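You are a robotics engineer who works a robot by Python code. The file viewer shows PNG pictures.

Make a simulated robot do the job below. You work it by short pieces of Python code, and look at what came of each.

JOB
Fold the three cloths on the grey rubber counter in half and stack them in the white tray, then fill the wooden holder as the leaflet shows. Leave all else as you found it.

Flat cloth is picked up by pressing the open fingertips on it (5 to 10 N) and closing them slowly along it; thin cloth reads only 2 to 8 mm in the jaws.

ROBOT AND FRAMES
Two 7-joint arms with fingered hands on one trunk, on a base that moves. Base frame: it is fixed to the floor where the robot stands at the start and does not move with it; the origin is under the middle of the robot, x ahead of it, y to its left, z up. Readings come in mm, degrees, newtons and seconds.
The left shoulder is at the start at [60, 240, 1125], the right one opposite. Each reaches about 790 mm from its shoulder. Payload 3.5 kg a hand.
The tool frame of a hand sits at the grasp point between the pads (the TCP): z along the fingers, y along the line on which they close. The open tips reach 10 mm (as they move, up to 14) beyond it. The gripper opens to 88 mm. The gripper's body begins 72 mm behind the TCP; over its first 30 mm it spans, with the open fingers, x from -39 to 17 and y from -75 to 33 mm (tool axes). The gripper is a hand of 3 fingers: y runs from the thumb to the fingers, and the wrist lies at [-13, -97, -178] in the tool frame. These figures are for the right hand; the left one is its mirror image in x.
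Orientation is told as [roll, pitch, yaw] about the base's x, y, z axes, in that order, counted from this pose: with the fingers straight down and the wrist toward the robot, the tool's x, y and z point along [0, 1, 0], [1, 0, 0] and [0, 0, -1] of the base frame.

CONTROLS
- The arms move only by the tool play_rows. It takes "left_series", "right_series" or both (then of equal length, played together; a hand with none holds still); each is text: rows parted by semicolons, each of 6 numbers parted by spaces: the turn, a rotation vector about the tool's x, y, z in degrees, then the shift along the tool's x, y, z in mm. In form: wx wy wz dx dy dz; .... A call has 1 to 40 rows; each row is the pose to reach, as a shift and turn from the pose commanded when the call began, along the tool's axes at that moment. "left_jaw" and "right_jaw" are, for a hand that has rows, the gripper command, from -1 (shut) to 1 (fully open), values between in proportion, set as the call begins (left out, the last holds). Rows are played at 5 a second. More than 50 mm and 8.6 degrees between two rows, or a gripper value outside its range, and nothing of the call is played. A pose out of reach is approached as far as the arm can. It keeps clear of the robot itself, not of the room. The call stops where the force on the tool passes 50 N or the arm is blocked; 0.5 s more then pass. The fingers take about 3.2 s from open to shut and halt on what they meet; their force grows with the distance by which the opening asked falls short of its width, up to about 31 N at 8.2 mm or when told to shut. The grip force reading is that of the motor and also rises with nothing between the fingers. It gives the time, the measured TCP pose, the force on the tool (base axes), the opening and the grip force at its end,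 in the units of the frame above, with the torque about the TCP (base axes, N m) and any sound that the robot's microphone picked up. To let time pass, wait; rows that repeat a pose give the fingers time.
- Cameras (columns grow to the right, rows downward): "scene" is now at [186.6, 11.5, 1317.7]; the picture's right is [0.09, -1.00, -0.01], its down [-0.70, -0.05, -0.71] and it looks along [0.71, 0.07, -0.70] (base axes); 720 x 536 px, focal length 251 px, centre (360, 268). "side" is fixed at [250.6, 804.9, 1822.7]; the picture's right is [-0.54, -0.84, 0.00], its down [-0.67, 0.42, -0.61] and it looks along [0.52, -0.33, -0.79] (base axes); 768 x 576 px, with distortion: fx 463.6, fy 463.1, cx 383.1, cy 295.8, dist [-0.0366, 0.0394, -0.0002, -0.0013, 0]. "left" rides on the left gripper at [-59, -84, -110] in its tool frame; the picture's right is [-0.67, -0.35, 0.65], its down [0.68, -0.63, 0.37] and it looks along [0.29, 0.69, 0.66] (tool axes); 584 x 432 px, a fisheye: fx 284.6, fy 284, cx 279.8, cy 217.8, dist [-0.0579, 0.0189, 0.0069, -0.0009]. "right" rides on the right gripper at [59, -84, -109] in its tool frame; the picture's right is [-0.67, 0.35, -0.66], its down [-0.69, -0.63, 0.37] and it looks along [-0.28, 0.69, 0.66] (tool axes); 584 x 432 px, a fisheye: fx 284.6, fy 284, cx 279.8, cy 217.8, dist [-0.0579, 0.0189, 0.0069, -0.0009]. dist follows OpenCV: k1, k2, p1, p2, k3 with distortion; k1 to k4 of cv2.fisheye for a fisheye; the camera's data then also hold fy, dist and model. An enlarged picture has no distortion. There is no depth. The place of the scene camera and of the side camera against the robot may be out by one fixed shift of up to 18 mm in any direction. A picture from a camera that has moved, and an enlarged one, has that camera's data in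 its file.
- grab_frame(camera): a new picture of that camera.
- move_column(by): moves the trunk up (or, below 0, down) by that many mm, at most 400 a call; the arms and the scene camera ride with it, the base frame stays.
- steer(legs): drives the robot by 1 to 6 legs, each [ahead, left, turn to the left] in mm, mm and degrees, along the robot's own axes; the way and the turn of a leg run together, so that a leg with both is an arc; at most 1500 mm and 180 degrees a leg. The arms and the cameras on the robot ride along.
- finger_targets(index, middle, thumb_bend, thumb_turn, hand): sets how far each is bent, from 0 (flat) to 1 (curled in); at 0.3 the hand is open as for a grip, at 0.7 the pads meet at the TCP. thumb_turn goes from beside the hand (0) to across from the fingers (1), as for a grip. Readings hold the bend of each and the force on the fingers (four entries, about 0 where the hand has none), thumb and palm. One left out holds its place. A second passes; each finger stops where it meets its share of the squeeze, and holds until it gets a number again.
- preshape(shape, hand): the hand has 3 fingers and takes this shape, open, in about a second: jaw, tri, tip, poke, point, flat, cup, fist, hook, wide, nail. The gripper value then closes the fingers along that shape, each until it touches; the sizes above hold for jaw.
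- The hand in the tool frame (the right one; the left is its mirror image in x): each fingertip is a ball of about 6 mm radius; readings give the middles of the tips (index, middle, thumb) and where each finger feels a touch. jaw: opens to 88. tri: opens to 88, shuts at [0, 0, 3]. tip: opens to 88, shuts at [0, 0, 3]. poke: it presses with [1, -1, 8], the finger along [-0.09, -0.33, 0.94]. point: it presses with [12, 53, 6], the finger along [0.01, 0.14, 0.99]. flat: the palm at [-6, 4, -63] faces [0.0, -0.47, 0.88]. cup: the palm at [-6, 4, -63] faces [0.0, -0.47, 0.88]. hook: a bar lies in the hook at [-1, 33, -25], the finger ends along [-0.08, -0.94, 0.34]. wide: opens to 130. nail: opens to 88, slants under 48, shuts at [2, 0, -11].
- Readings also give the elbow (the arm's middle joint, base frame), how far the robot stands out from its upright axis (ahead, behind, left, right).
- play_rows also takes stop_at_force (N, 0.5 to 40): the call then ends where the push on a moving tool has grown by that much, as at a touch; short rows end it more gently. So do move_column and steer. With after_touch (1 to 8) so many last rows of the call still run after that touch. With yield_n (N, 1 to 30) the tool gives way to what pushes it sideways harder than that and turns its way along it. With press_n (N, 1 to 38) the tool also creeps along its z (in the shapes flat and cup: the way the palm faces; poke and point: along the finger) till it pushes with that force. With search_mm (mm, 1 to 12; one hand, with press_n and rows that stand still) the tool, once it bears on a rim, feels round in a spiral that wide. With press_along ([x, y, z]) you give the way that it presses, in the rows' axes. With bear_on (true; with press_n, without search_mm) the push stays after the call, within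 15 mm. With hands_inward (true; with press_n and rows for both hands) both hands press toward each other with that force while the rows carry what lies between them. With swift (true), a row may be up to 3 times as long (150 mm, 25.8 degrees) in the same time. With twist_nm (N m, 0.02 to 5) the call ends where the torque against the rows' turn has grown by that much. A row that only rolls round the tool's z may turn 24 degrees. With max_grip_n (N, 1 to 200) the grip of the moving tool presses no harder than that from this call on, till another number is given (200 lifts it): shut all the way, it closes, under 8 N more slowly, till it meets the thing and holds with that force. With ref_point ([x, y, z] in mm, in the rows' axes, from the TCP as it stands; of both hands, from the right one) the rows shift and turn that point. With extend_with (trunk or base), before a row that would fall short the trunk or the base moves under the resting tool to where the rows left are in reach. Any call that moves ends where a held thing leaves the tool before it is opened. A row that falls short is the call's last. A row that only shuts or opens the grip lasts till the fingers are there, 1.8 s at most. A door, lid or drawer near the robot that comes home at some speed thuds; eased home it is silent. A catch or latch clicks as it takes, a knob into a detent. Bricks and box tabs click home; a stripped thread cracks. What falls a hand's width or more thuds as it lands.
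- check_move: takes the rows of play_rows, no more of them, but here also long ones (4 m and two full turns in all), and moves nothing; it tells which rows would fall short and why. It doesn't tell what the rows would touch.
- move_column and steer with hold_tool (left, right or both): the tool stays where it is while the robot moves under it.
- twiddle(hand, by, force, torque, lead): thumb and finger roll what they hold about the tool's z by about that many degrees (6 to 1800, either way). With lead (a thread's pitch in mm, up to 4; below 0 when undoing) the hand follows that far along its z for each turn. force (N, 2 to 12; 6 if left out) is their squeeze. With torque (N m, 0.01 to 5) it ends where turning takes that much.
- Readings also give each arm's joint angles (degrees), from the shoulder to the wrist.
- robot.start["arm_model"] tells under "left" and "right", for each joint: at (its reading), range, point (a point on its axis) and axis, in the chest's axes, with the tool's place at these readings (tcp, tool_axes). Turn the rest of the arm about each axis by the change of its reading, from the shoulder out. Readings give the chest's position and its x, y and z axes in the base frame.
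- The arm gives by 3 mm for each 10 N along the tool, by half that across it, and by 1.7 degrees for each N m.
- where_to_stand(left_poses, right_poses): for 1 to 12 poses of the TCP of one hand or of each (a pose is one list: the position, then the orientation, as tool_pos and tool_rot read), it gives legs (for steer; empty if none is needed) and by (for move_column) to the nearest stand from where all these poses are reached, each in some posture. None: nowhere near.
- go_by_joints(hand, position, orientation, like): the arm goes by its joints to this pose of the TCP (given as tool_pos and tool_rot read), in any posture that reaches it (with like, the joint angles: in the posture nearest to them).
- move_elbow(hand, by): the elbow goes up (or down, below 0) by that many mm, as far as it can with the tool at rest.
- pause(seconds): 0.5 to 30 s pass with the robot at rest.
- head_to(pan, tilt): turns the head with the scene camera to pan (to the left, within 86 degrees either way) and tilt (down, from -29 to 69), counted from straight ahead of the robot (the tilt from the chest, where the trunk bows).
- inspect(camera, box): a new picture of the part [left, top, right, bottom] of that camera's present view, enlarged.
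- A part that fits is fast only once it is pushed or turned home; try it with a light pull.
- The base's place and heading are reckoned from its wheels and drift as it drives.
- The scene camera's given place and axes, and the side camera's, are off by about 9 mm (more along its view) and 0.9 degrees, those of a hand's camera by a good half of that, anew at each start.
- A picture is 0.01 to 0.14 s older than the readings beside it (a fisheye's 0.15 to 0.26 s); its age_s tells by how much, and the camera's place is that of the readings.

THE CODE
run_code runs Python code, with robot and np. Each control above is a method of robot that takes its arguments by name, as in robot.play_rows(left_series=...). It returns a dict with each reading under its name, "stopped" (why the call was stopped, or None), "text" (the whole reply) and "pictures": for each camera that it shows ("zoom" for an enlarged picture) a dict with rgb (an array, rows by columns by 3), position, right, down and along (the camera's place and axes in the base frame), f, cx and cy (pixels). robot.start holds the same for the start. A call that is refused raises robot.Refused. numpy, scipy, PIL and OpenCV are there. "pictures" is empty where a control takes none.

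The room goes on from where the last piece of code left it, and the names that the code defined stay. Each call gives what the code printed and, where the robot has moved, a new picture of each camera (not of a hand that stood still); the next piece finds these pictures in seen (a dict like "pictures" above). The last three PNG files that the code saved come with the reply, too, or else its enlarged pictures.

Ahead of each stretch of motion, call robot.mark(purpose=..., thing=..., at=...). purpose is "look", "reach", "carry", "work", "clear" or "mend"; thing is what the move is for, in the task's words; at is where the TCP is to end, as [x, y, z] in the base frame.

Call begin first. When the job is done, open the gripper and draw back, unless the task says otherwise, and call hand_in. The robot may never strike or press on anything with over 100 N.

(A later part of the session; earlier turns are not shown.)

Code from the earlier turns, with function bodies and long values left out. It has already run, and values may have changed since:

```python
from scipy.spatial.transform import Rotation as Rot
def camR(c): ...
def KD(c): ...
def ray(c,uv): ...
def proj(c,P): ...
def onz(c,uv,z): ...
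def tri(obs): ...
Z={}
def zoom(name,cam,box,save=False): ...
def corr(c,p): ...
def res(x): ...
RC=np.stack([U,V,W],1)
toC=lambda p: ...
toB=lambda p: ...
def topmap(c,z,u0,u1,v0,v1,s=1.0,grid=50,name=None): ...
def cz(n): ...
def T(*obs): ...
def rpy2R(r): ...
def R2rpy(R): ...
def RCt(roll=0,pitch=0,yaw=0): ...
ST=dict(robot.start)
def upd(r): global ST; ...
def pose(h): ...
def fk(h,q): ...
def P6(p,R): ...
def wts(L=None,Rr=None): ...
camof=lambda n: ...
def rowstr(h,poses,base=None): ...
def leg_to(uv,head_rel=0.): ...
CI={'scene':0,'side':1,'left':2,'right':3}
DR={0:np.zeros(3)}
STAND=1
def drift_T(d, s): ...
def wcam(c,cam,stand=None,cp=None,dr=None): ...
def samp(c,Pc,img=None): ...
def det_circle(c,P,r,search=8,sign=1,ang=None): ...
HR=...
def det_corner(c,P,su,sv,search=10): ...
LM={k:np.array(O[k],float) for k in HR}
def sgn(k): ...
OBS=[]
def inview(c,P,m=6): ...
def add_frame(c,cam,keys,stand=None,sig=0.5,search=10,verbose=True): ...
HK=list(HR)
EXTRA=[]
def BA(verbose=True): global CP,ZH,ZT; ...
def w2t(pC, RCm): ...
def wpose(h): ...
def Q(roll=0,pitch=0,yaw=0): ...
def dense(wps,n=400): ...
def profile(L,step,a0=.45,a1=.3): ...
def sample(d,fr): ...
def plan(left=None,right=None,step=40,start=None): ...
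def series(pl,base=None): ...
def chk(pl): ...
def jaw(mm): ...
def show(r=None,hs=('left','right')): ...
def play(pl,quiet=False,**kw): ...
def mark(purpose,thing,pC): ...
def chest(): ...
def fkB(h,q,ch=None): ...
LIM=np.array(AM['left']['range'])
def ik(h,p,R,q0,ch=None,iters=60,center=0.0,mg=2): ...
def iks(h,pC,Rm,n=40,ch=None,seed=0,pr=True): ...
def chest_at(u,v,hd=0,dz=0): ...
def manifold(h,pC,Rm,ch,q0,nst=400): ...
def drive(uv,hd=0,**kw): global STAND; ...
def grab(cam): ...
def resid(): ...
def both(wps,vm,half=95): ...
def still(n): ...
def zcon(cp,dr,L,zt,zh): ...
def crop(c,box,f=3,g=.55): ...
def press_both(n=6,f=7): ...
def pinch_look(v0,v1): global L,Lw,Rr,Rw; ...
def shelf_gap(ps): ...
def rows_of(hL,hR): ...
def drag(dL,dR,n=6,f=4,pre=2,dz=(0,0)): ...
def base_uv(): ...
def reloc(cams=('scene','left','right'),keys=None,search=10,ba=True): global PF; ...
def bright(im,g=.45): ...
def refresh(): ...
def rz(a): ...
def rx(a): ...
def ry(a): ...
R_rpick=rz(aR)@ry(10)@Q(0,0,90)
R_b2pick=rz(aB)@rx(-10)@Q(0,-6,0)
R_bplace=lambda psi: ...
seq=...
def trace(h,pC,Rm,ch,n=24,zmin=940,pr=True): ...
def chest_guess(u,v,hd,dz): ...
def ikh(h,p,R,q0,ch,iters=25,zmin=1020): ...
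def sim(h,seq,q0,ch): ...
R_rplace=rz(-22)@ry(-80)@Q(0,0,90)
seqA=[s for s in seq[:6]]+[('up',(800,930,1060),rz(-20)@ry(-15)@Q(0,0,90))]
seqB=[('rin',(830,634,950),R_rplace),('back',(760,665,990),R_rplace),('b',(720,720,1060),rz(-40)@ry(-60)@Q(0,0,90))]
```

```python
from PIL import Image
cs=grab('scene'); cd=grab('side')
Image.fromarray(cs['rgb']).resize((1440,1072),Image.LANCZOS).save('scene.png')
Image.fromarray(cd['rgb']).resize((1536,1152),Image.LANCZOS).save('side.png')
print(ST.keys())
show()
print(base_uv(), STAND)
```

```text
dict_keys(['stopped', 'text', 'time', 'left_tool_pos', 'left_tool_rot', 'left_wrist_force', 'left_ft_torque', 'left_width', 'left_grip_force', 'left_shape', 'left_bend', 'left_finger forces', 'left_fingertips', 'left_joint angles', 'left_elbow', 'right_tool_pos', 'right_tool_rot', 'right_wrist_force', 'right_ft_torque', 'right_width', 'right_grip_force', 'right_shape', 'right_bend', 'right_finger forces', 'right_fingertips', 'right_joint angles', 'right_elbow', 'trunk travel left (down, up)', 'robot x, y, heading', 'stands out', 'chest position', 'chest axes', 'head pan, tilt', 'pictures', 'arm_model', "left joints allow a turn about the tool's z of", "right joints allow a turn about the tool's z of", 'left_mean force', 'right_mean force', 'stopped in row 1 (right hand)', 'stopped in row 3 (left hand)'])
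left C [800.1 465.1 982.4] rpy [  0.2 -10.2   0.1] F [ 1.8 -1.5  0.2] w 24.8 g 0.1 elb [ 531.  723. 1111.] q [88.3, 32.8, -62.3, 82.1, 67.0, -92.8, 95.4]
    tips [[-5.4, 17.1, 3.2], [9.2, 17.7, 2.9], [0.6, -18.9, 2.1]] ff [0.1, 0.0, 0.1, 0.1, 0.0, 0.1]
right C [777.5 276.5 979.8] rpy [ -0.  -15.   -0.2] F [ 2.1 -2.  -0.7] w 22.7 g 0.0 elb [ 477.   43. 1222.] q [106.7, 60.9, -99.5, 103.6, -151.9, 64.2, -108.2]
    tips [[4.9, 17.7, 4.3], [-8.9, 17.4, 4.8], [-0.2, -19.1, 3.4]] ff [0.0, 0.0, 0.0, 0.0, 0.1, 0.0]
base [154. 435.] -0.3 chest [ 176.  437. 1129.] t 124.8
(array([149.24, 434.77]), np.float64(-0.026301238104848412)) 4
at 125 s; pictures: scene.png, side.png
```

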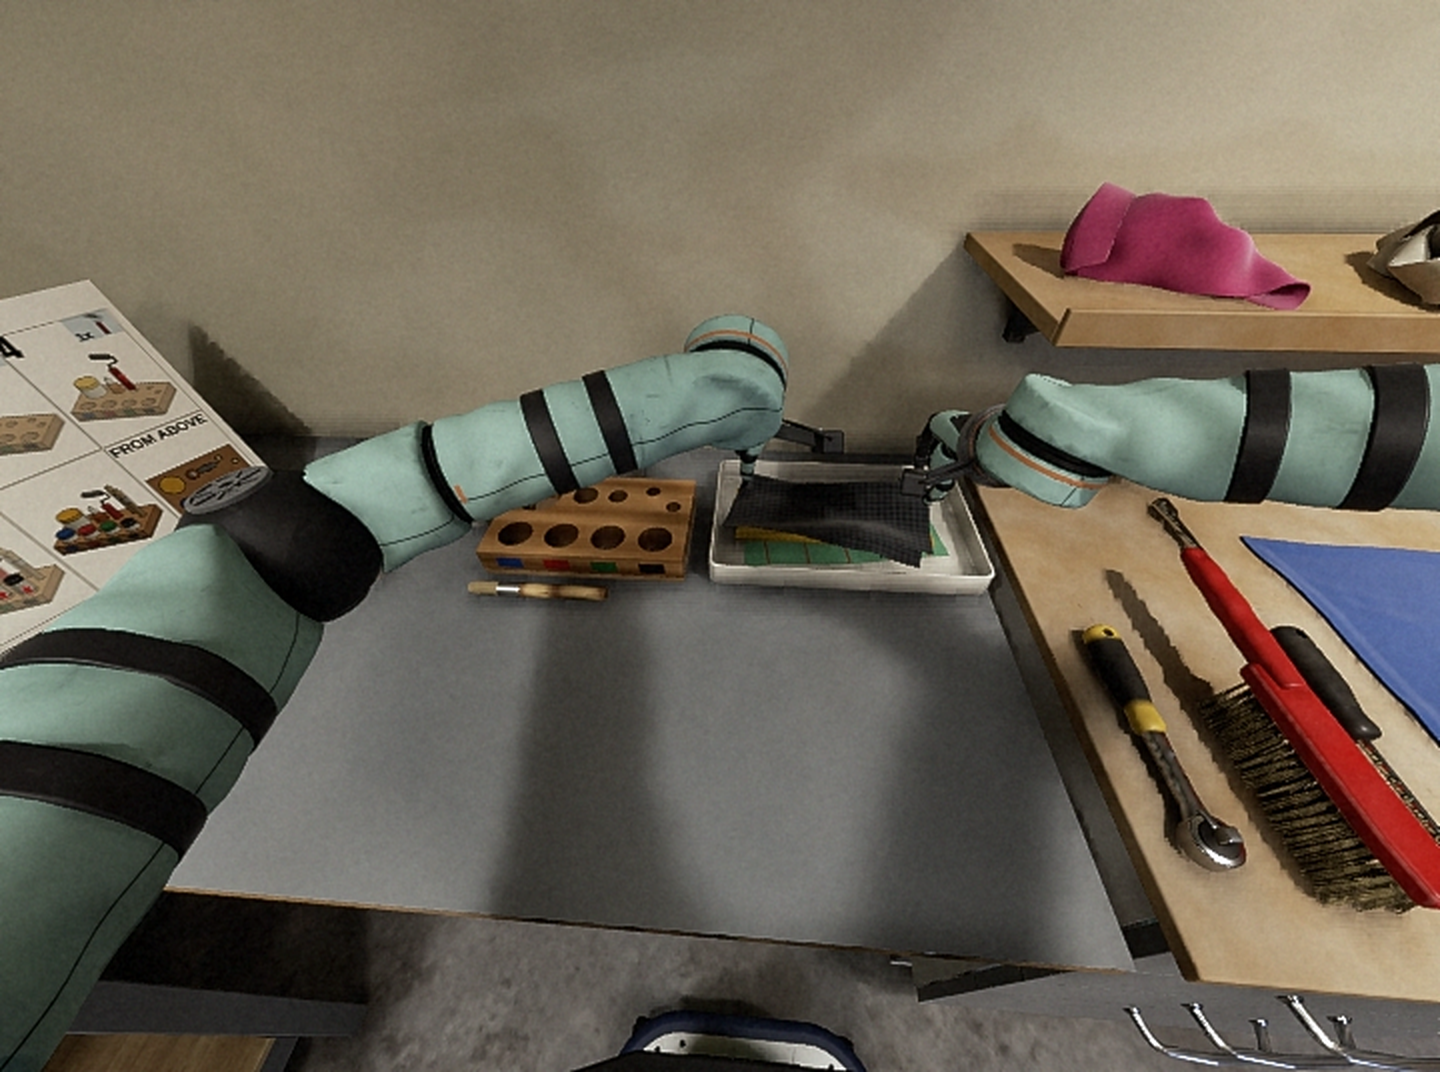

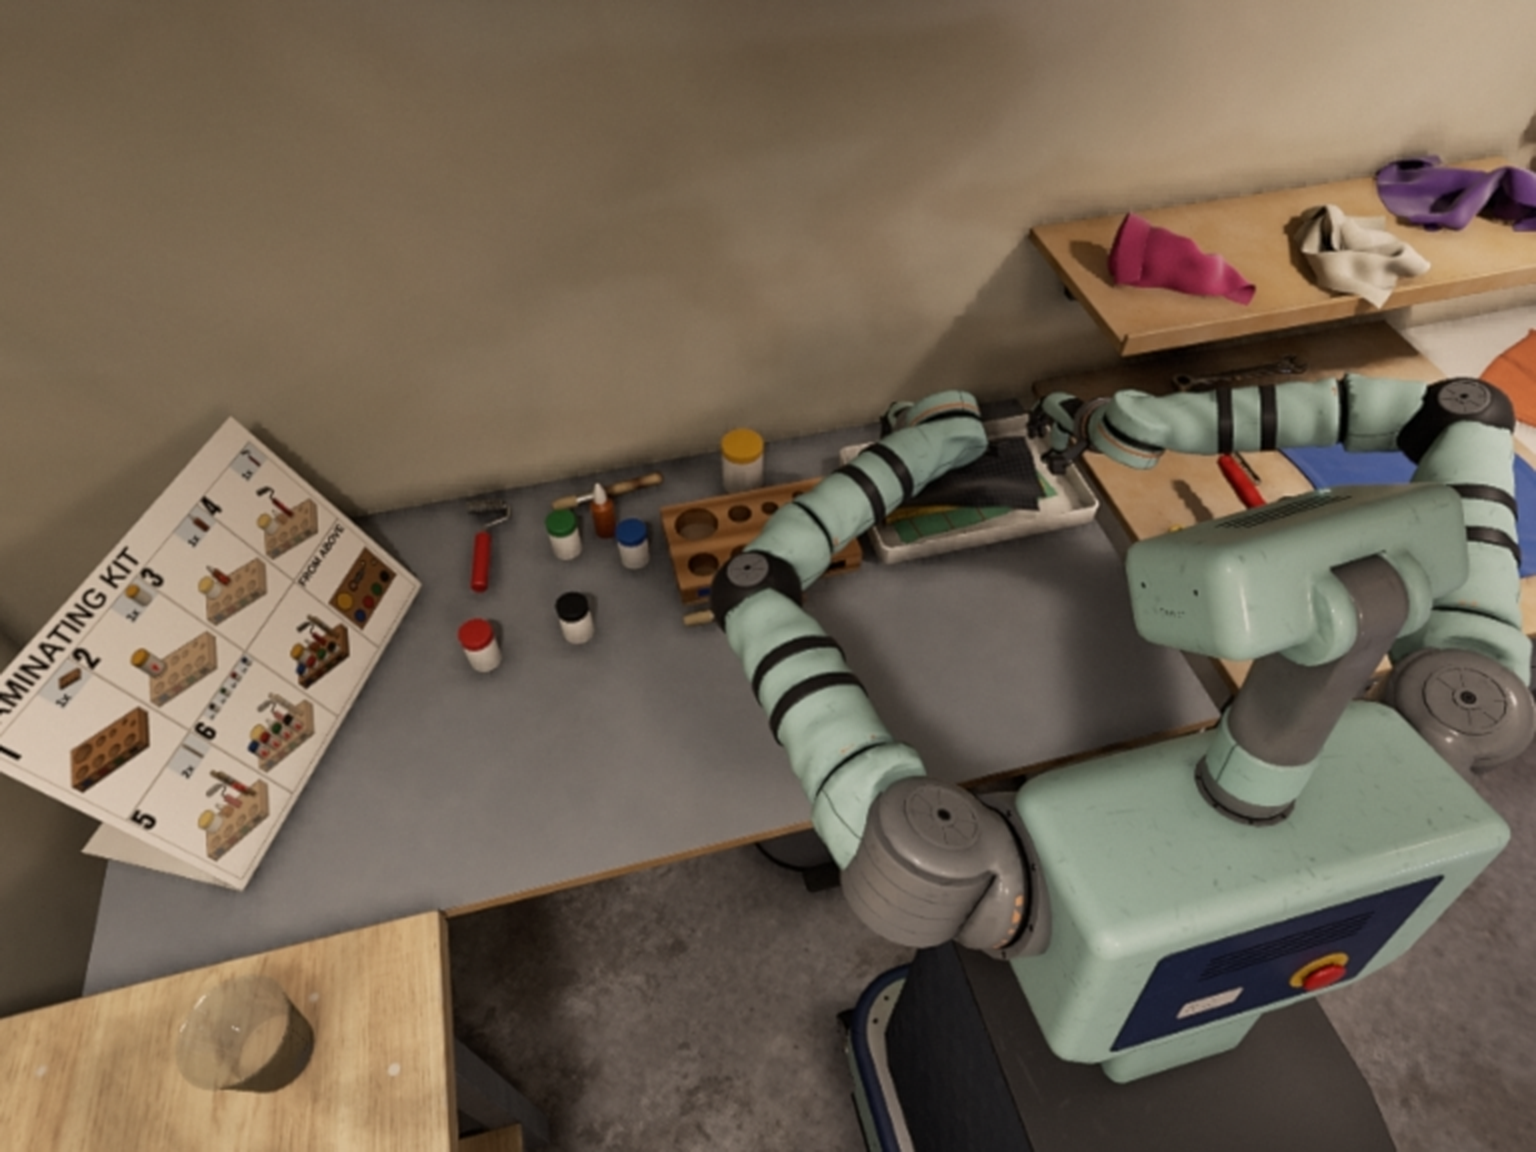

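```python
z1=zoom('lf1','side',[90,210,218,306])
z2=zoom('lf2','side',[100,270,228,366])
z3=zoom('lf3','side',[50,330,178,426])
for i,k in enumerate(['lf1','lf2','lf3']):
    im=Z[k]['rgb']; print(im.shape)
    Image.fromarray(bright(im,0.8)).resize((1280,960),Image.LANCZOS).save(f'lf{i}.png')
```

```text
(576, 768, 3)
(576, 768, 3)
(576, 768, 3)
at 125 s; pictures: lf0.png, lf1.png, lf2.png
```

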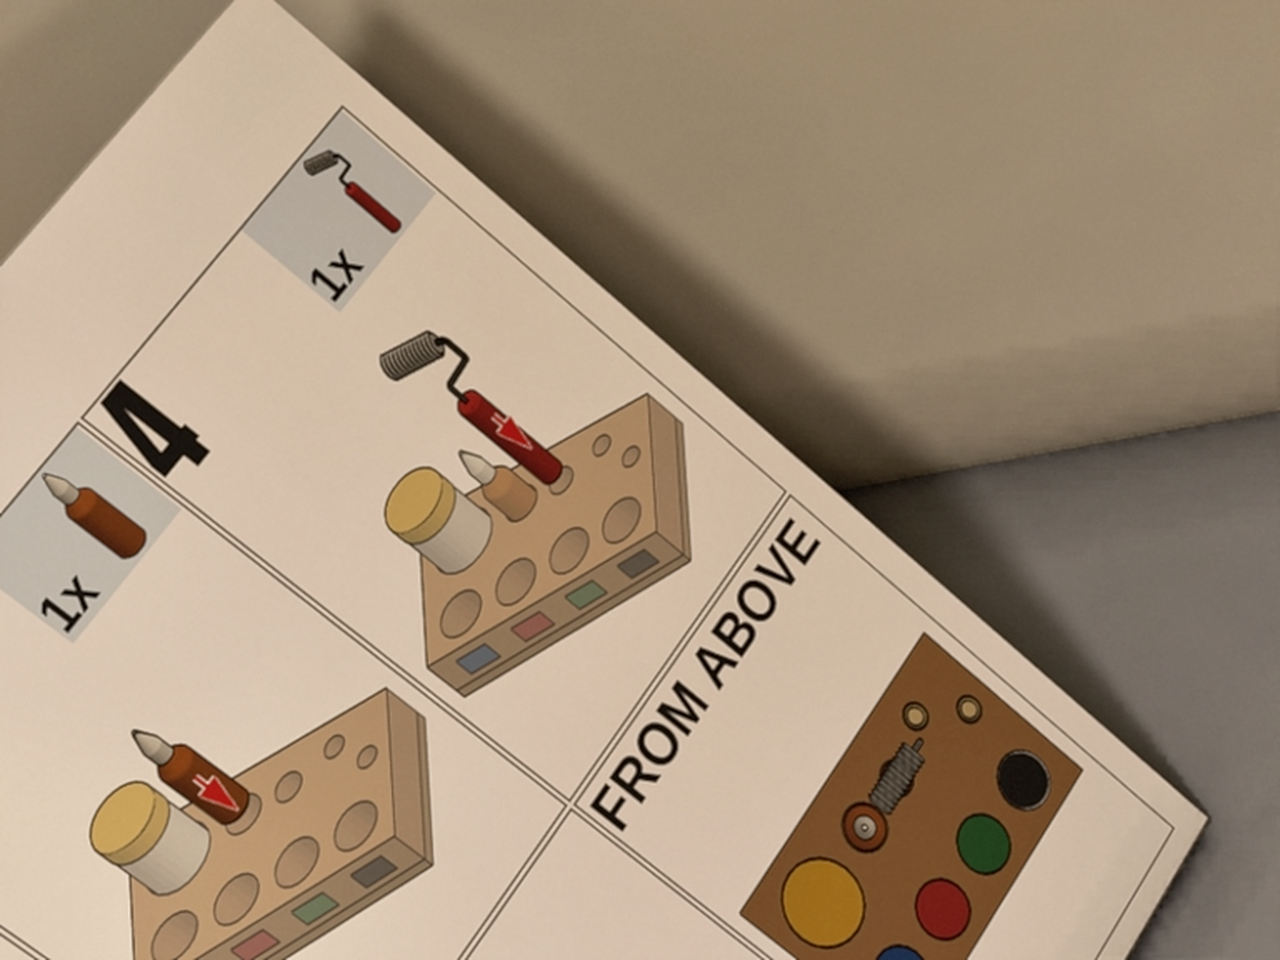

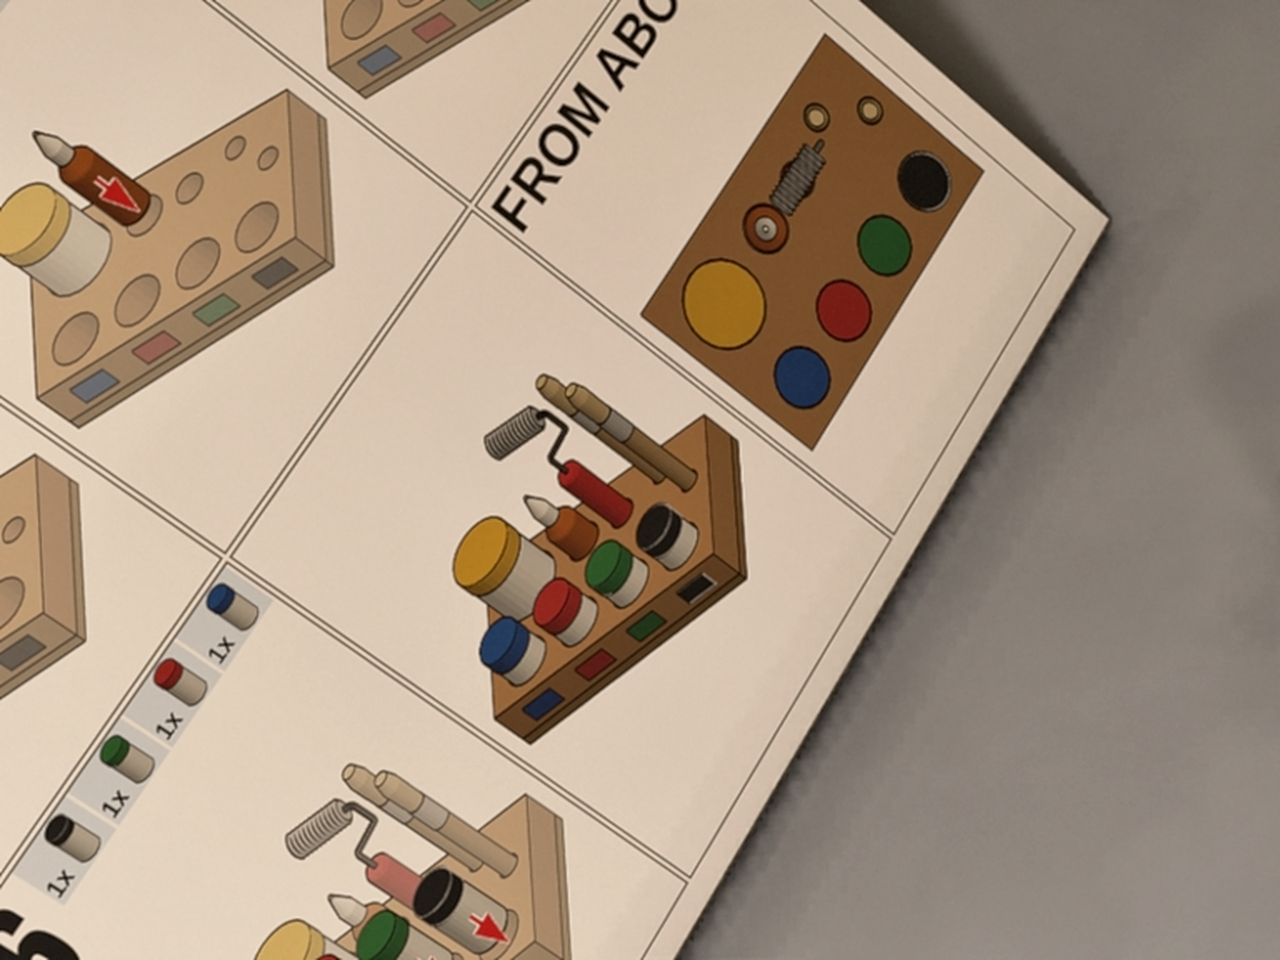

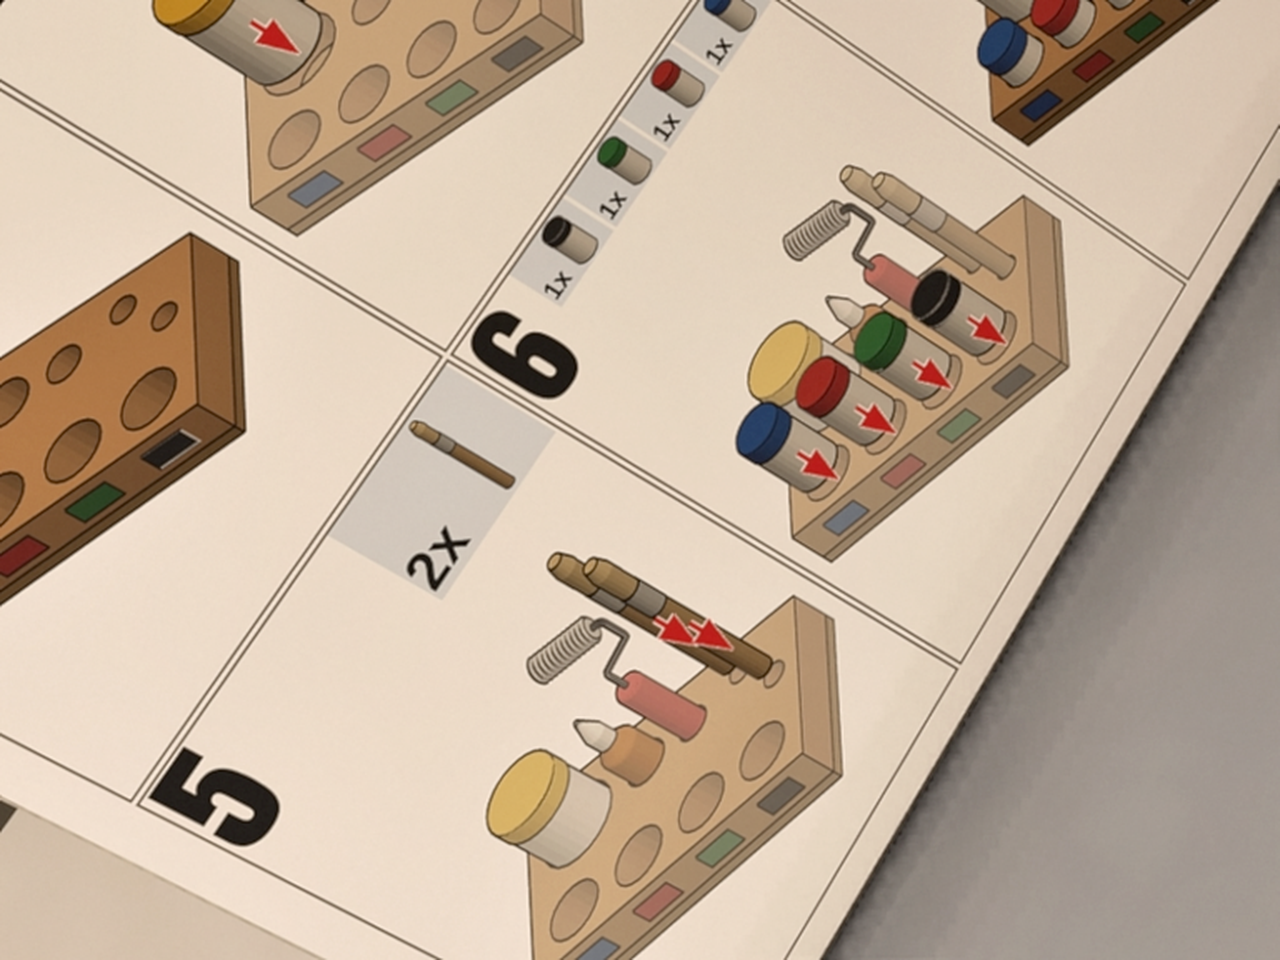

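```python
print(ST['stands out'], ST['trunk travel left (down, up)'])
def arc_sim(uv,hd,n=10):
    b,h0=base_uv(); b=np.array(b)
    p,_=w2t(np.array([uv[0],uv[1],0.]),np.eye(3)); t=toC(p)
    leg=leg_to(t[:2],hd-DR[STAND][2]); print('leg',np.round(leg,1))
    th=np.radians(leg[2]); 
    for s in np.linspace(0,1,n+1):
        a=th*s
        V=np.array([[np.sin(a),-(1-np.cos(a))],[1-np.cos(a),np.sin(a)]])/th
        d=V@np.array(leg[:2]); R0=Rot.from_euler('z',h0,degrees=True).as_matrix()[:2,:2]
        bb=b+R0@d; Rz=Rot.from_euler('z',a).as_matrix()
        T=lambda P: np.r_[bb,0]+Rz@(P-np.r_[b,0])
        pr,Rr=wpose('right'); pl_,Rl=wpose('left')
        print(round(s,1),bb.round(0),'R',T(pr).round(0),'gap',shelf_gap([(T(pr),Rz@Rr)]),'Relb',T(toC(np.array(ST['right_elbow']))).round(0),'L',T(pl_).round(0),'Lelb',T(toC(np.array(ST['left_elbow']))).round(0))
arc_sim((178,715),-27)
```

```text
[700.0, 240.0, 350.0, 470.0] [-207.0, 247.0]
leg [-37.9 281.8 -27. ]
0.0 [149. 435.] R [778. 276. 980.] gap 83 Relb [ 477.   43. 1222.] L [800. 465. 982.] Lelb [ 531.  723. 1111.]
0.1 [146. 463.] R [766. 275. 980.] gap 83 Relb [ 455.   57. 1222.] L [798. 463. 982.] Lelb [ 541.  733. 1111.]
0.2 [144. 491.] R [755. 275. 980.] gap 84 Relb [ 434.   71. 1222.] L [795. 460. 982.] Lelb [ 552.  743. 1111.]
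0.3 [144. 520.] R [744. 275. 980.] gap 86 Relb [ 414.   86. 1222.] L [793. 458. 982.] Lelb [ 563.  752. 1111.]
0.4 [145. 548.] R [732. 275. 980.] gap 89 Relb [ 394.  102. 1222.] L [790. 456. 982.] Lelb [ 574.  760. 1111.]
0.5 [147. 577.] R [721. 276. 980.] gap 94 Relb [ 375.  119. 1222.] L [787. 454. 982.] Lelb [ 586.  768. 1111.]
0.6 [151. 605.] R [710. 278. 980.] gap 101 Relb [ 357.  137. 1222.] L [784. 453. 982.] Lelb [ 598.  776. 1111.]
0.7 [156. 633.] R [699. 280. 980.] gap 108 Relb [ 339.  156. 1222.] L [781. 451. 982.] Lelb [ 610.  782. 1111.]
0.8 [162. 661.] R [688. 282. 980.] gap 116 Relb [ 323.  176. 1222.] L [778. 449. 982.] Lelb [ 623.  789. 1111.]
0.9 [169. 688.] R [677. 285. 980.] gap 125 Relb [ 307.  196. 1222.] L [775. 448. 982.] Lelb [ 636.  794. 1111.]
1.0 [178. 715.] R [666. 289. 980.] gap 135 Relb [ 293.  217. 1222.] L [772. 447. 982.] Lelb [ 649.  799. 1111.]
at 125 s; pictures: none, as the robot has not moved
```

```python
mark('reach','yellow-lid jar',(772,447,982))
r=drive((178,715),-27); show(r)
r=upd(robot.head_to(pan=36,tilt=33)); show(r)
```

```text
leg [-37.9 281.8 -27. ]
stopped: None []
left C [766.6 435.4 981.7] rpy [  0.3  -9.9 -27.4] F [ 1.5  0.7 -0.7] w 24.8 g 0.0 elb [ 650.  793. 1111.] q [88.3, 32.7, -62.2, 82.0, 67.4, -92.9, 95.3]
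    tips [[-5.4, 17.1, 3.2], [9.2, 17.7, 2.9], [0.6, -18.9, 2.1]] ff [0.0, 0.0, 0.0, 0.0, 0.1, 0.1]
right C [660.2 278.3 978.5] rpy [  0.1 -14.9 -27.6] F [ 1.4 -1.1 -1.7] w 22.7 g 0.0 elb [ 289.  213. 1222.] q [106.7, 60.9, -99.5, 103.6, -151.8, 64.2, -108.2]
    tips [[4.9, 17.7, 4.3], [-8.9, 17.4, 4.8], [-0.2, -19.1, 3.4]] ff [0.0, 0.0, 0.1, 0.0, 0.0, 0.1]
base [182.6 715.8] -27.9 chest [ 202.  699. 1129.] t 126.9
stopped: None []
left C [767.6 437.7 981.9] rpy [  0.1  -9.9 -27.3] F [ 1.4  0.3 -1.4] w 24.8 g 0.1 elb [ 650.  793. 1111.] q [88.3, 32.8, -62.2, 82.0, 67.4, -92.9, 95.4]
    tips [[-5.4, 17.1, 3.2], [9.2, 17.7, 2.9], [0.6, -18.9, 2.1]] ff [0.0, 0.1, 0.1, 0.0, 0.1, 0.1]
right C [661.1 280.5 979.2] rpy [  0.  -14.9 -27.6] F [ 2.1 -1.5 -0.4] w 22.7 g 0.1 elb [ 289.  213. 1222.] q [106.7, 60.9, -99.5, 103.6, -151.8, 64.2, -108.2]
    tips [[4.9, 17.7, 4.3], [-8.9, 17.4, 4.8], [-0.2, -19.1, 3.4]] ff [0.0, 0.1, 0.1, 0.1, 0.0, 0.1]
base [182.7 715.9] -27.9 chest [ 203.  701. 1129.] t 128.2
at 128 s; pictures: scene, right, left, side
```

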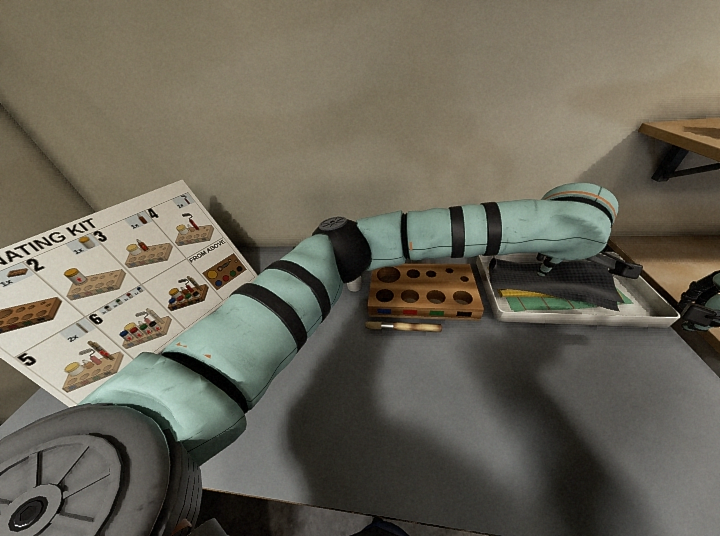

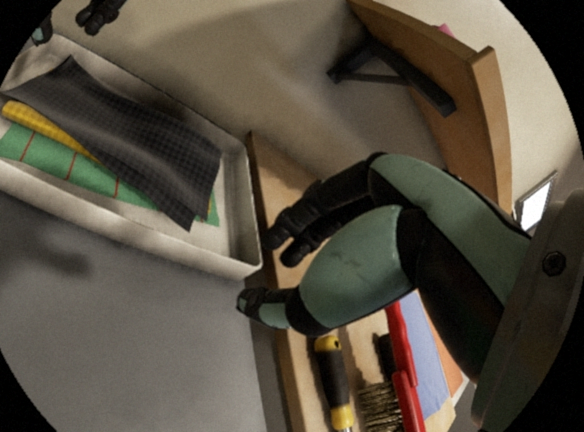

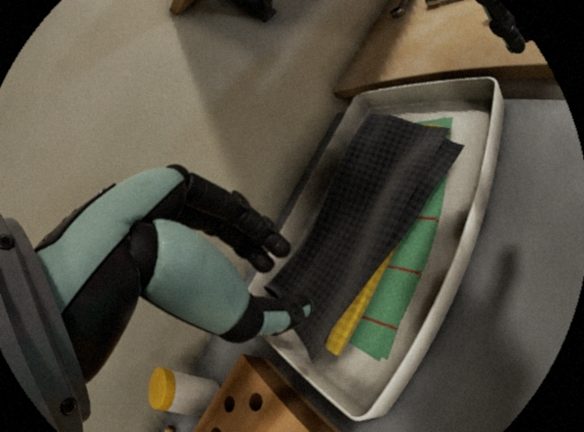

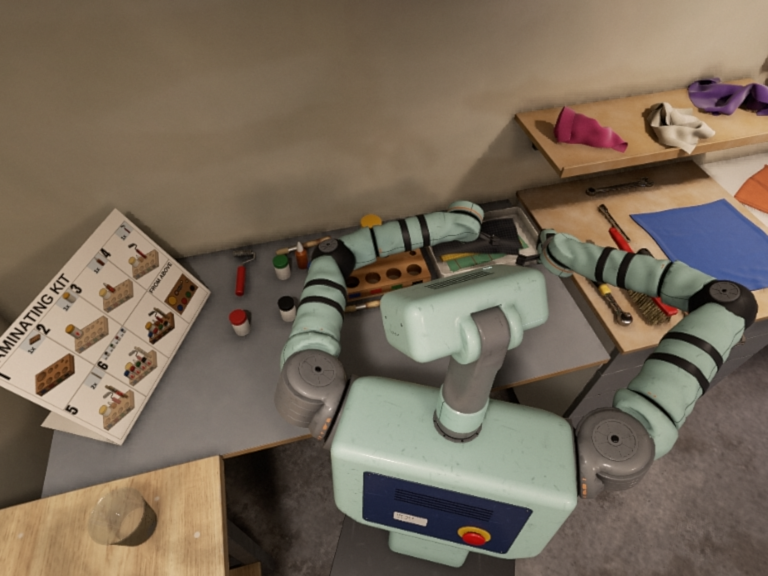

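```python
refresh()
reloc(cams=('scene',))
print(DR[STAND], base_uv())
```

```text
scene [('hole_y', [2.0, 0.9]), ('hole_bot', [2.0, 0.5]), ('hole_rol', [1.8, 0.6]), ('hole_b1', [2.3, 0.1]), ('hole_b2', [1.7, 0.2]), ('hole_blue', [1.8, 0.6]), ('hole_red', [1.7, 0.8]), ('hole_green', [1.7, 0.6]), ('hole_black', [1.7, 0.6])]
rms 0.41 ZT 862.5 ZH 900.0 [0.95 1.08]
[[-13.83  -4.44   6.05  -0.03   0.57   0.43]
 [ -3.89   1.93  -2.4   -0.01  -0.55  -0.4 ]
 [  1.77   2.46   0.43  -0.18  -0.26  -0.18]
 [  1.02   1.53   3.09  -0.33  -0.35   0.12]]
[1.88 2.2  1.81 0.17 0.16 0.11 1.89 2.08 1.89 0.15 0.16 0.09]
{1: array([-4.49,  0.36,  0.22]), 2: array([-4.65, -0.37,  0.26]), 3: array([-7.05, -0.44,  0.4 ]), 4: array([-4.5 ,  1.24,  0.27]), 5: array([-7.65,  1.22,  0.31])}
[-7.65  1.22  0.31] (array([175.04, 714.7 ]), np.float64(-27.58544044771631))
at 129 s; pictures: scene, side
```

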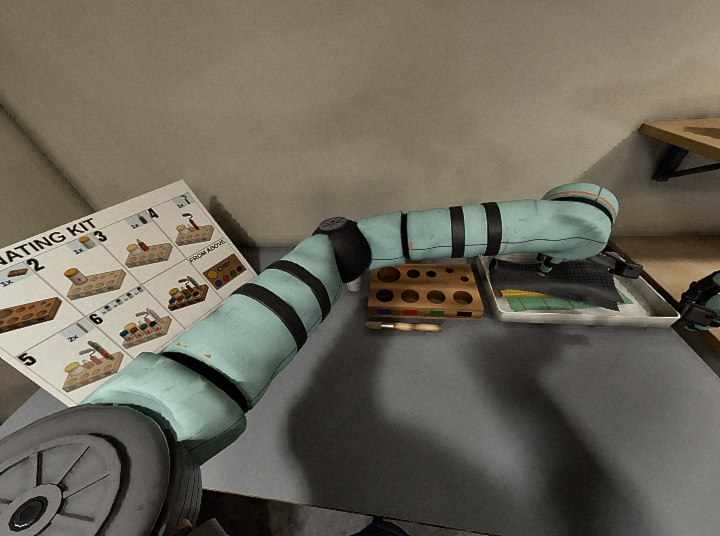

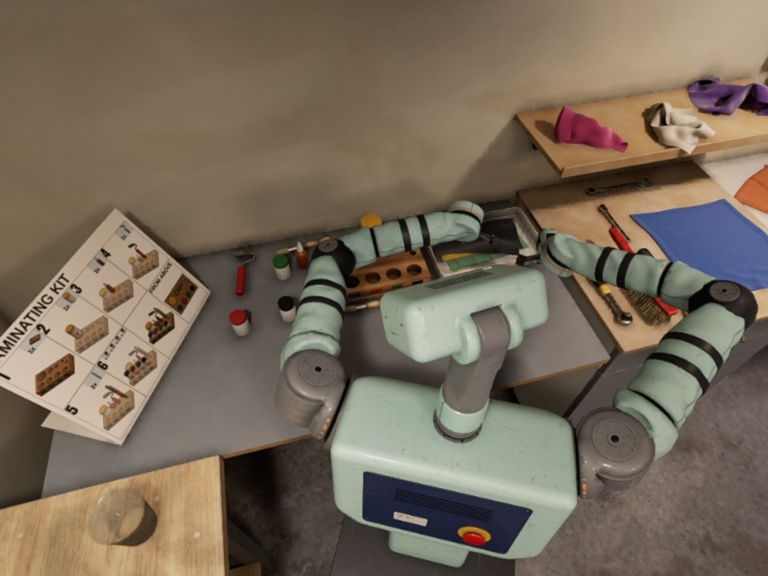

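```python
zoom('tr1','scene',[470,220,690,384]); Image.fromarray(bright(Z['tr1']['rgb'],0.6)).resize((1440,1072),Image.LANCZOS).save('a.png')
zoom('tr2','left',[240,60,520,420]); Image.fromarray(bright(Z['tr2']['rgb'],0.6)).resize((2*Z['tr2']['rgb'].shape[1],2*Z['tr2']['rgb'].shape[0]),Image.LANCZOS).save('b.png')
zoom('tr3','right',[0,30,290,290]); Image.fromarray(bright(Z['tr3']['rgb'],0.6)).resize((2*Z['tr3']['rgb'].shape[1],2*Z['tr3']['rgb'].shape[0]),Image.LANCZOS).save('c.png')
```

```text
at 129 s; pictures: a.png, b.png, c.png
```

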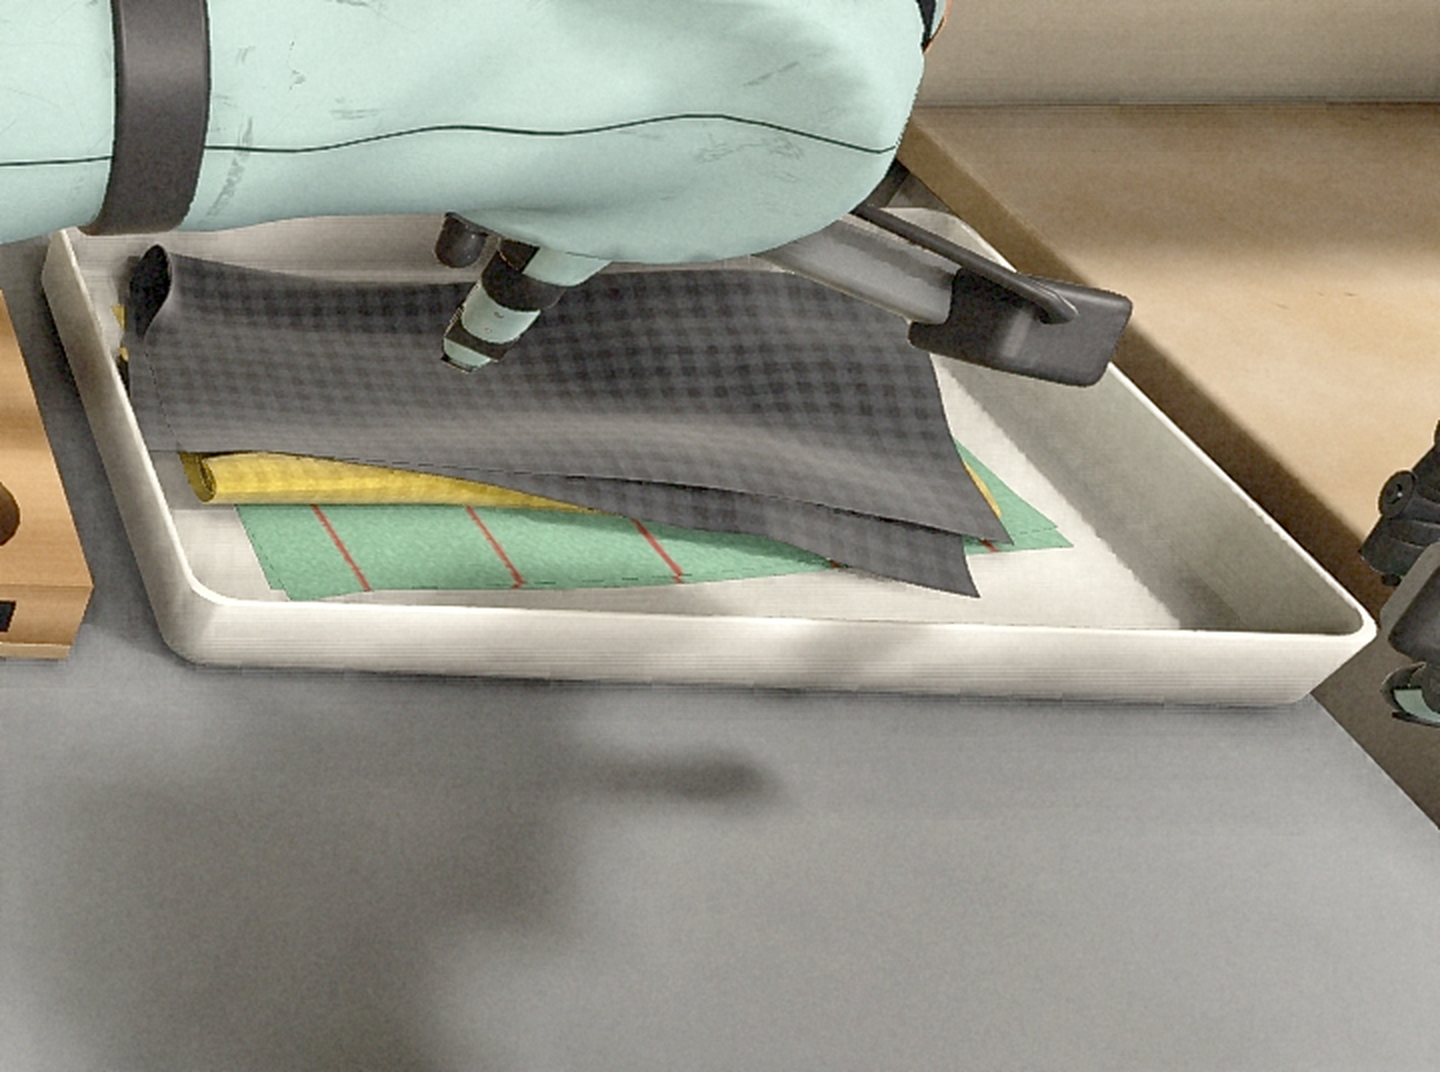

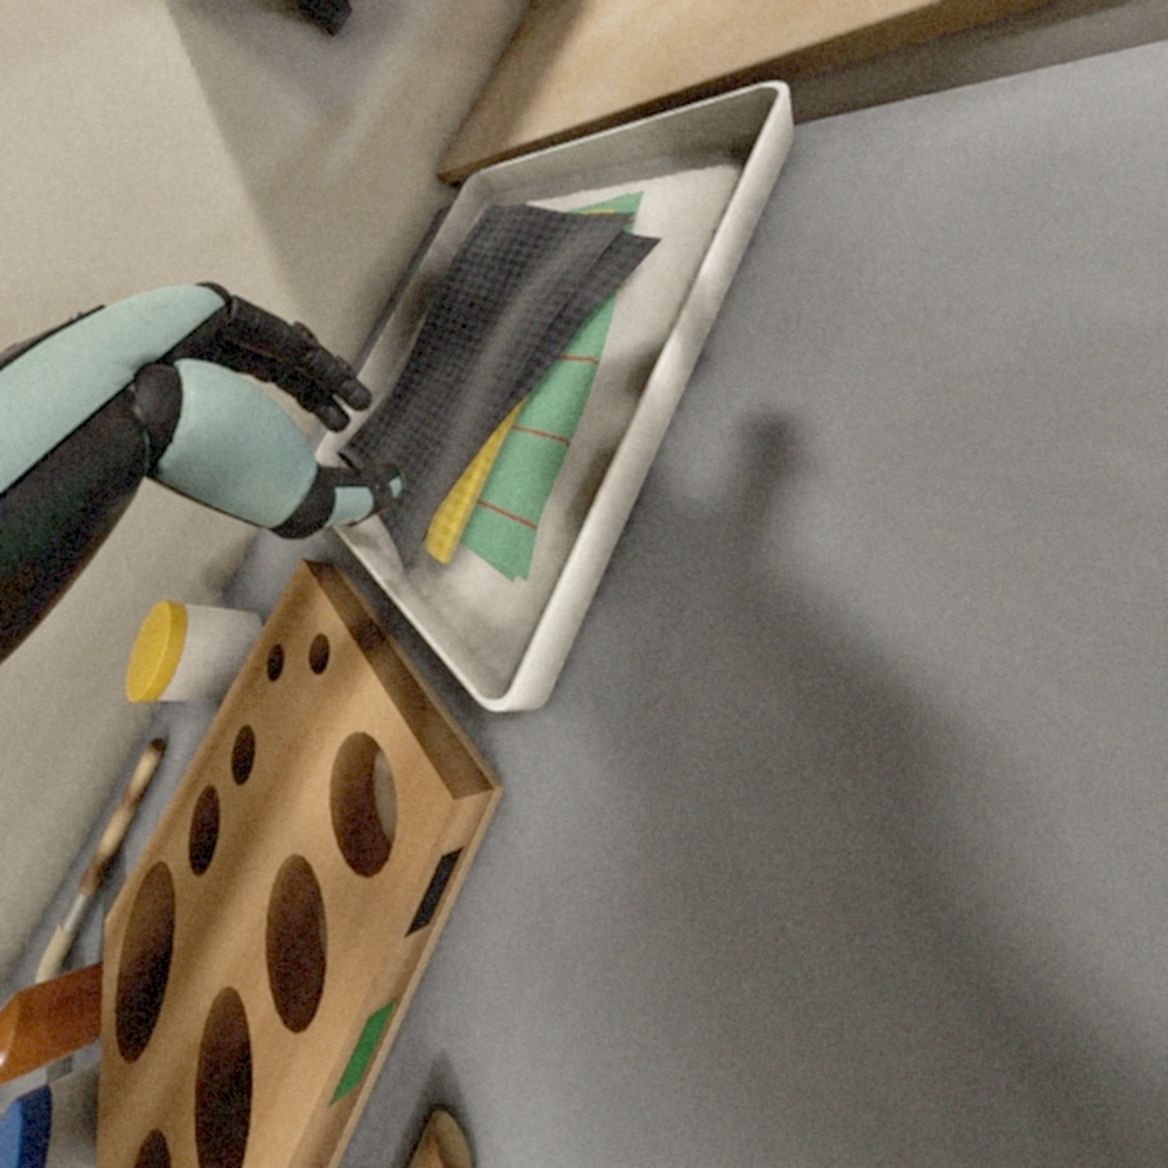

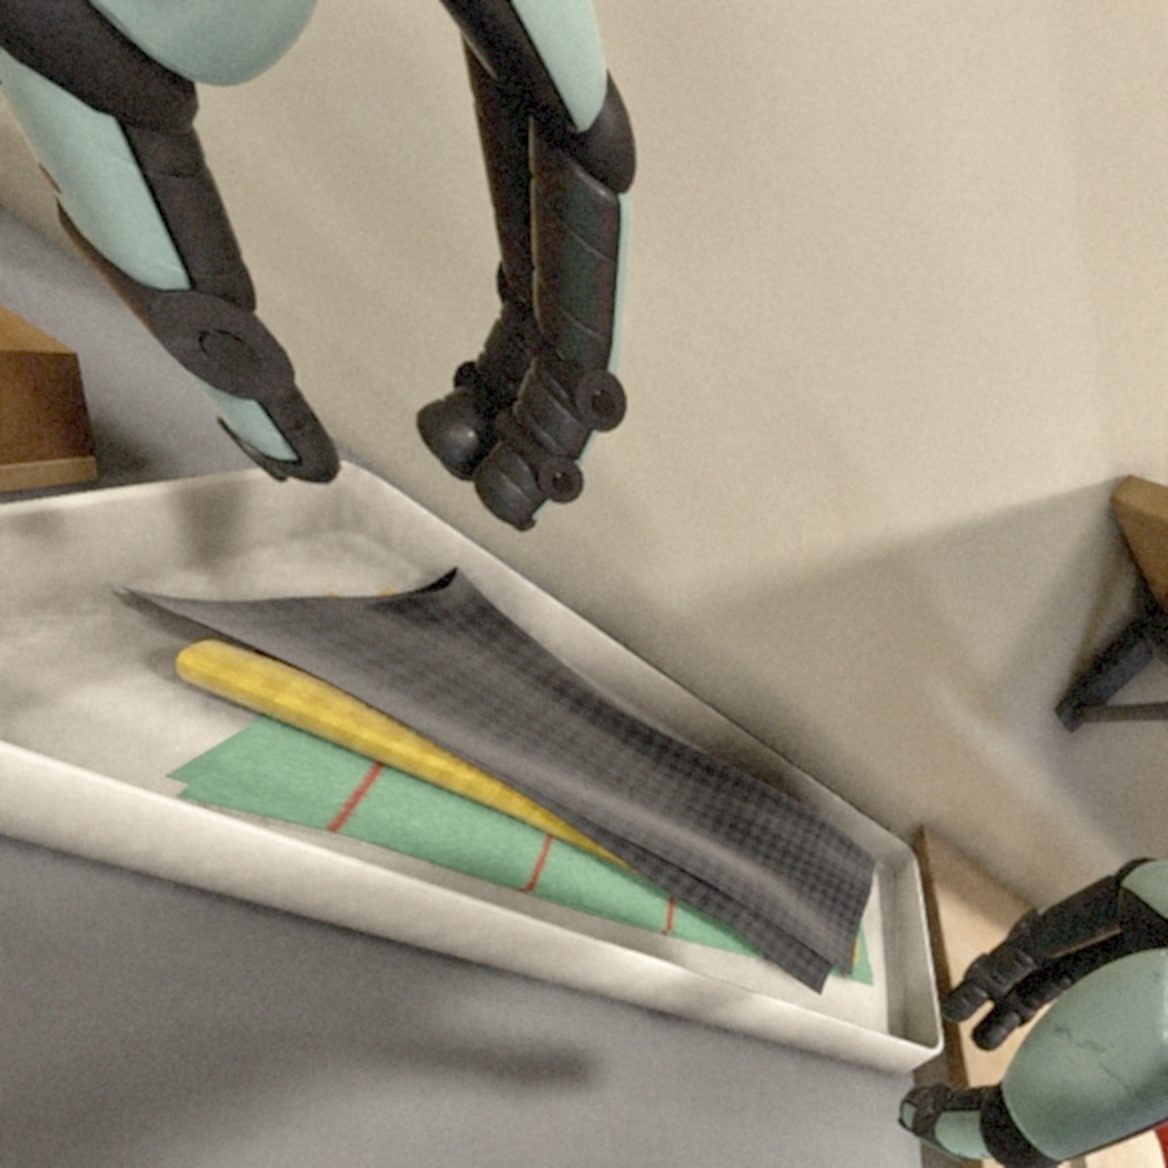

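```python
print(ST['time'], STAND)
print(list(Z.keys()))
add_frame(Z['tr2'],'left',HK,None,1.0)
for k,v in globals().copy().items():
    if isinstance(v,dict) and len(v) and all(isinstance(x,dict) and 'rgb' in x for x in v.values()): print(k,list(v.keys()))
```

```text
128.7 5
['sc1', 'sc2', 'sd1', 'sd2', 'L1', 'R1', 'sd3', 'sd4', 'sc3', 'sd5', 'sd6', 'sc4', 'sc5', 'sc6', 'sd7', 'R2', 'sd_a', 'sc_a', 'a', 'b', 'c', 'd', 'lf1', 'lf2', 'lf3', 'tr1', 'tr2', 'tr3']
left [('hole_y', [-5.4, 0.0]), ('hole_bot', [-5.2, 0.3]), ('hole_rol', [-4.9, 0.5]), ('hole_b1', [-4.8, 0.9]), ('hole_b2', [-4.2, 1.0]), ('hole_red', [-4.4, -0.1]), ('hole_green', [-4.3, 0.3]), ('hole_black', [-4.1, 0.6])]
seen ['scene', 'right', 'left', 'side']
S0 ['scene', 'right', 'left', 'side']
Z ['sc1', 'sc2', 'sd1', 'sd2', 'L1', 'R1', 'sd3', 'sd4', 'sc3', 'sd5', 'sd6', 'sc4', 'sc5', 'sc6', 'sd7', 'R2', 'sd_a', 'sc_a', 'a', 'b', 'c', 'd', 'lf1', 'lf2', 'lf3', 'tr1', 'tr2', 'tr3']
P1 ['scene', 'right', 'left', 'side']
P2 ['scene', 'right', 'left', 'side']
P3 ['scene', 'left', 'right']
P4 ['scene', 'left', 'right']
P5 ['scene', 'right', 'left', 'side']
PF ['scene']
at 129 s; pictures: none, as the robot has not moved
```

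```python
print(len(EXTRA), [ (s,c,sum(1 for o in OBS if o['stand']==s and o['cam']==c)) for s in range(6) for c in CI])
cl=grab('left')
for k in ('position','right','down','along','f','cx','cy'): print(k, np.round(cl[k],3), np.round(Z['tr2'][k],3))
print({k:v for k,v in Z['tr2'].items() if k!='rgb'})
```

```text
1 [(0, 'scene', 18), (0, 'side', 21), (0, 'left', 3), (0, 'right', 1), (1, 'scene', 17), (1, 'side', 0), (1, 'left', 0), (1, 'right', 0), (2, 'scene', 28), (2, 'side', 0), (2, 'left', 14), (2, 'right', 12), (3, 'scene', 2), (3, 'side', 0), (3, 'left', 2), (3, 'right', 1), (4, 'scene', 2), (4, 'side', 0), (4, 'left', 9), (4, 'right', 9), (5, 'scene', 9), (5, 'side', 0), (5, 'left', 8), (5, 'right', 0)]
position [ 754.1  211.8 1075.6] [ 754.1  211.8 1075.6]
right [-0.64 -0.31 -0.71] [-0.64 -0.31 -0.71]
down [ 0.1   0.88 -0.47] [ 0.1   0.88 -0.47]
along [ 0.77 -0.36 -0.53] [ 0.77 -0.36 -0.53]
f 284.6 188.9
cx 279.8 178.7
cy 217.8 178.7
{'position': array([ 754.1,  211.8, 1075.6]), 'right': array([-0.64, -0.31, -0.71]), 'down': array([ 0.1 ,  0.88, -0.47]), 'along': array([ 0.77, -0.37, -0.53]), 'f': 188.9, 'cx': 178.7, 'cy': 178.7, 'age_s': 0.244}
at 129 s; pictures: none, as the robot has not moved
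```

```python
OBS[:]=[o for o in OBS if not(o['stand']==5 and o['cam']=='scene')]
cr=grab('right')
add_frame(cl,'left',HK,None,.5); add_frame(cr,'right',HK,None,.5)
BA()
print(base_uv())
w=wcam(Z['tr2'],'left')
for k in HK:
    if inview(w,LM[k]):
        P,r,s,e=det_circle(w,LM[k],HR[k],8); print(k,(P-LM[k]).round(1),round(r,1),round(s,2),round(e,2))
print({k:LM[k].round(1) for k in HK})
```

```text
left [('hole_b1', [-4.4, 1.1]), ('hole_b2', [-4.0, 1.1])]
right []
rms 0.41 ZT 862.4 ZH 899.8 [0.94 1.04]
[[-14.    -4.66   6.32  -0.04   0.56   0.42]
 [ -4.06   1.52  -2.34  -0.04  -0.56  -0.41]
 [  1.22   2.12   0.61  -0.25  -0.21  -0.14]
 [  1.02   1.18   3.36  -0.34  -0.38   0.11]]
[1.78 2.05 1.8  0.14 0.14 0.1  1.86 2.01 1.85 0.15 0.15 0.09]
{1: array([-4.64,  0.48,  0.22]), 2: array([-4.77, -0.26,  0.26]), 3: array([-7.23, -0.34,  0.4 ]), 4: array([-4.69,  1.48,  0.26]), 5: array([-3.25,  1.58,  0.05])}
(array([179.13, 716.37]), np.float64(-27.84786719040752))
hole_y [-0.2 -0.1  0. ] 29.1 0.35 0.13
hole_bot [-0.4 -0.3  0. ] 16.0 0.35 0.13
hole_rol [-0.4 -0.3  0. ] 12.0 0.35 0.07
hole_b1 [-0.4 -0.2  0. ] 9.0 0.35 0.13
hole_b2 [-0.2 -0.1  0. ] 9.1 0.35 0.1
hole_red [ 0.1 -0.2  0. ] 20.1 0.29 0.18
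hole_green [-0.1 -0.1  0. ] 20.2 0.35 0.09
hole_black [-0.1 -0.   0. ] 20.2 0.35 0.07
{'hole_y': array([821.9, 739.2, 899.8]), 'hole_bot': array([826.4, 679.2, 899.8]), 'hole_rol': array([826.5, 637. , 899.8]), 'hole_b1': array([838.9, 593. , 899.8]), 'hole_b2': array([810.8, 562.8, 899.8]), 'hole_blue': array([751.5, 744.7, 899.8]), 'hole_red': array([751.9, 688.5, 899.8]), 'hole_green': array([752.2, 632.4, 899.8]), 'hole_black': array([752.4, 576.2, 899.8])}
at 129 s; pictures: none, as the robot has not moved
```

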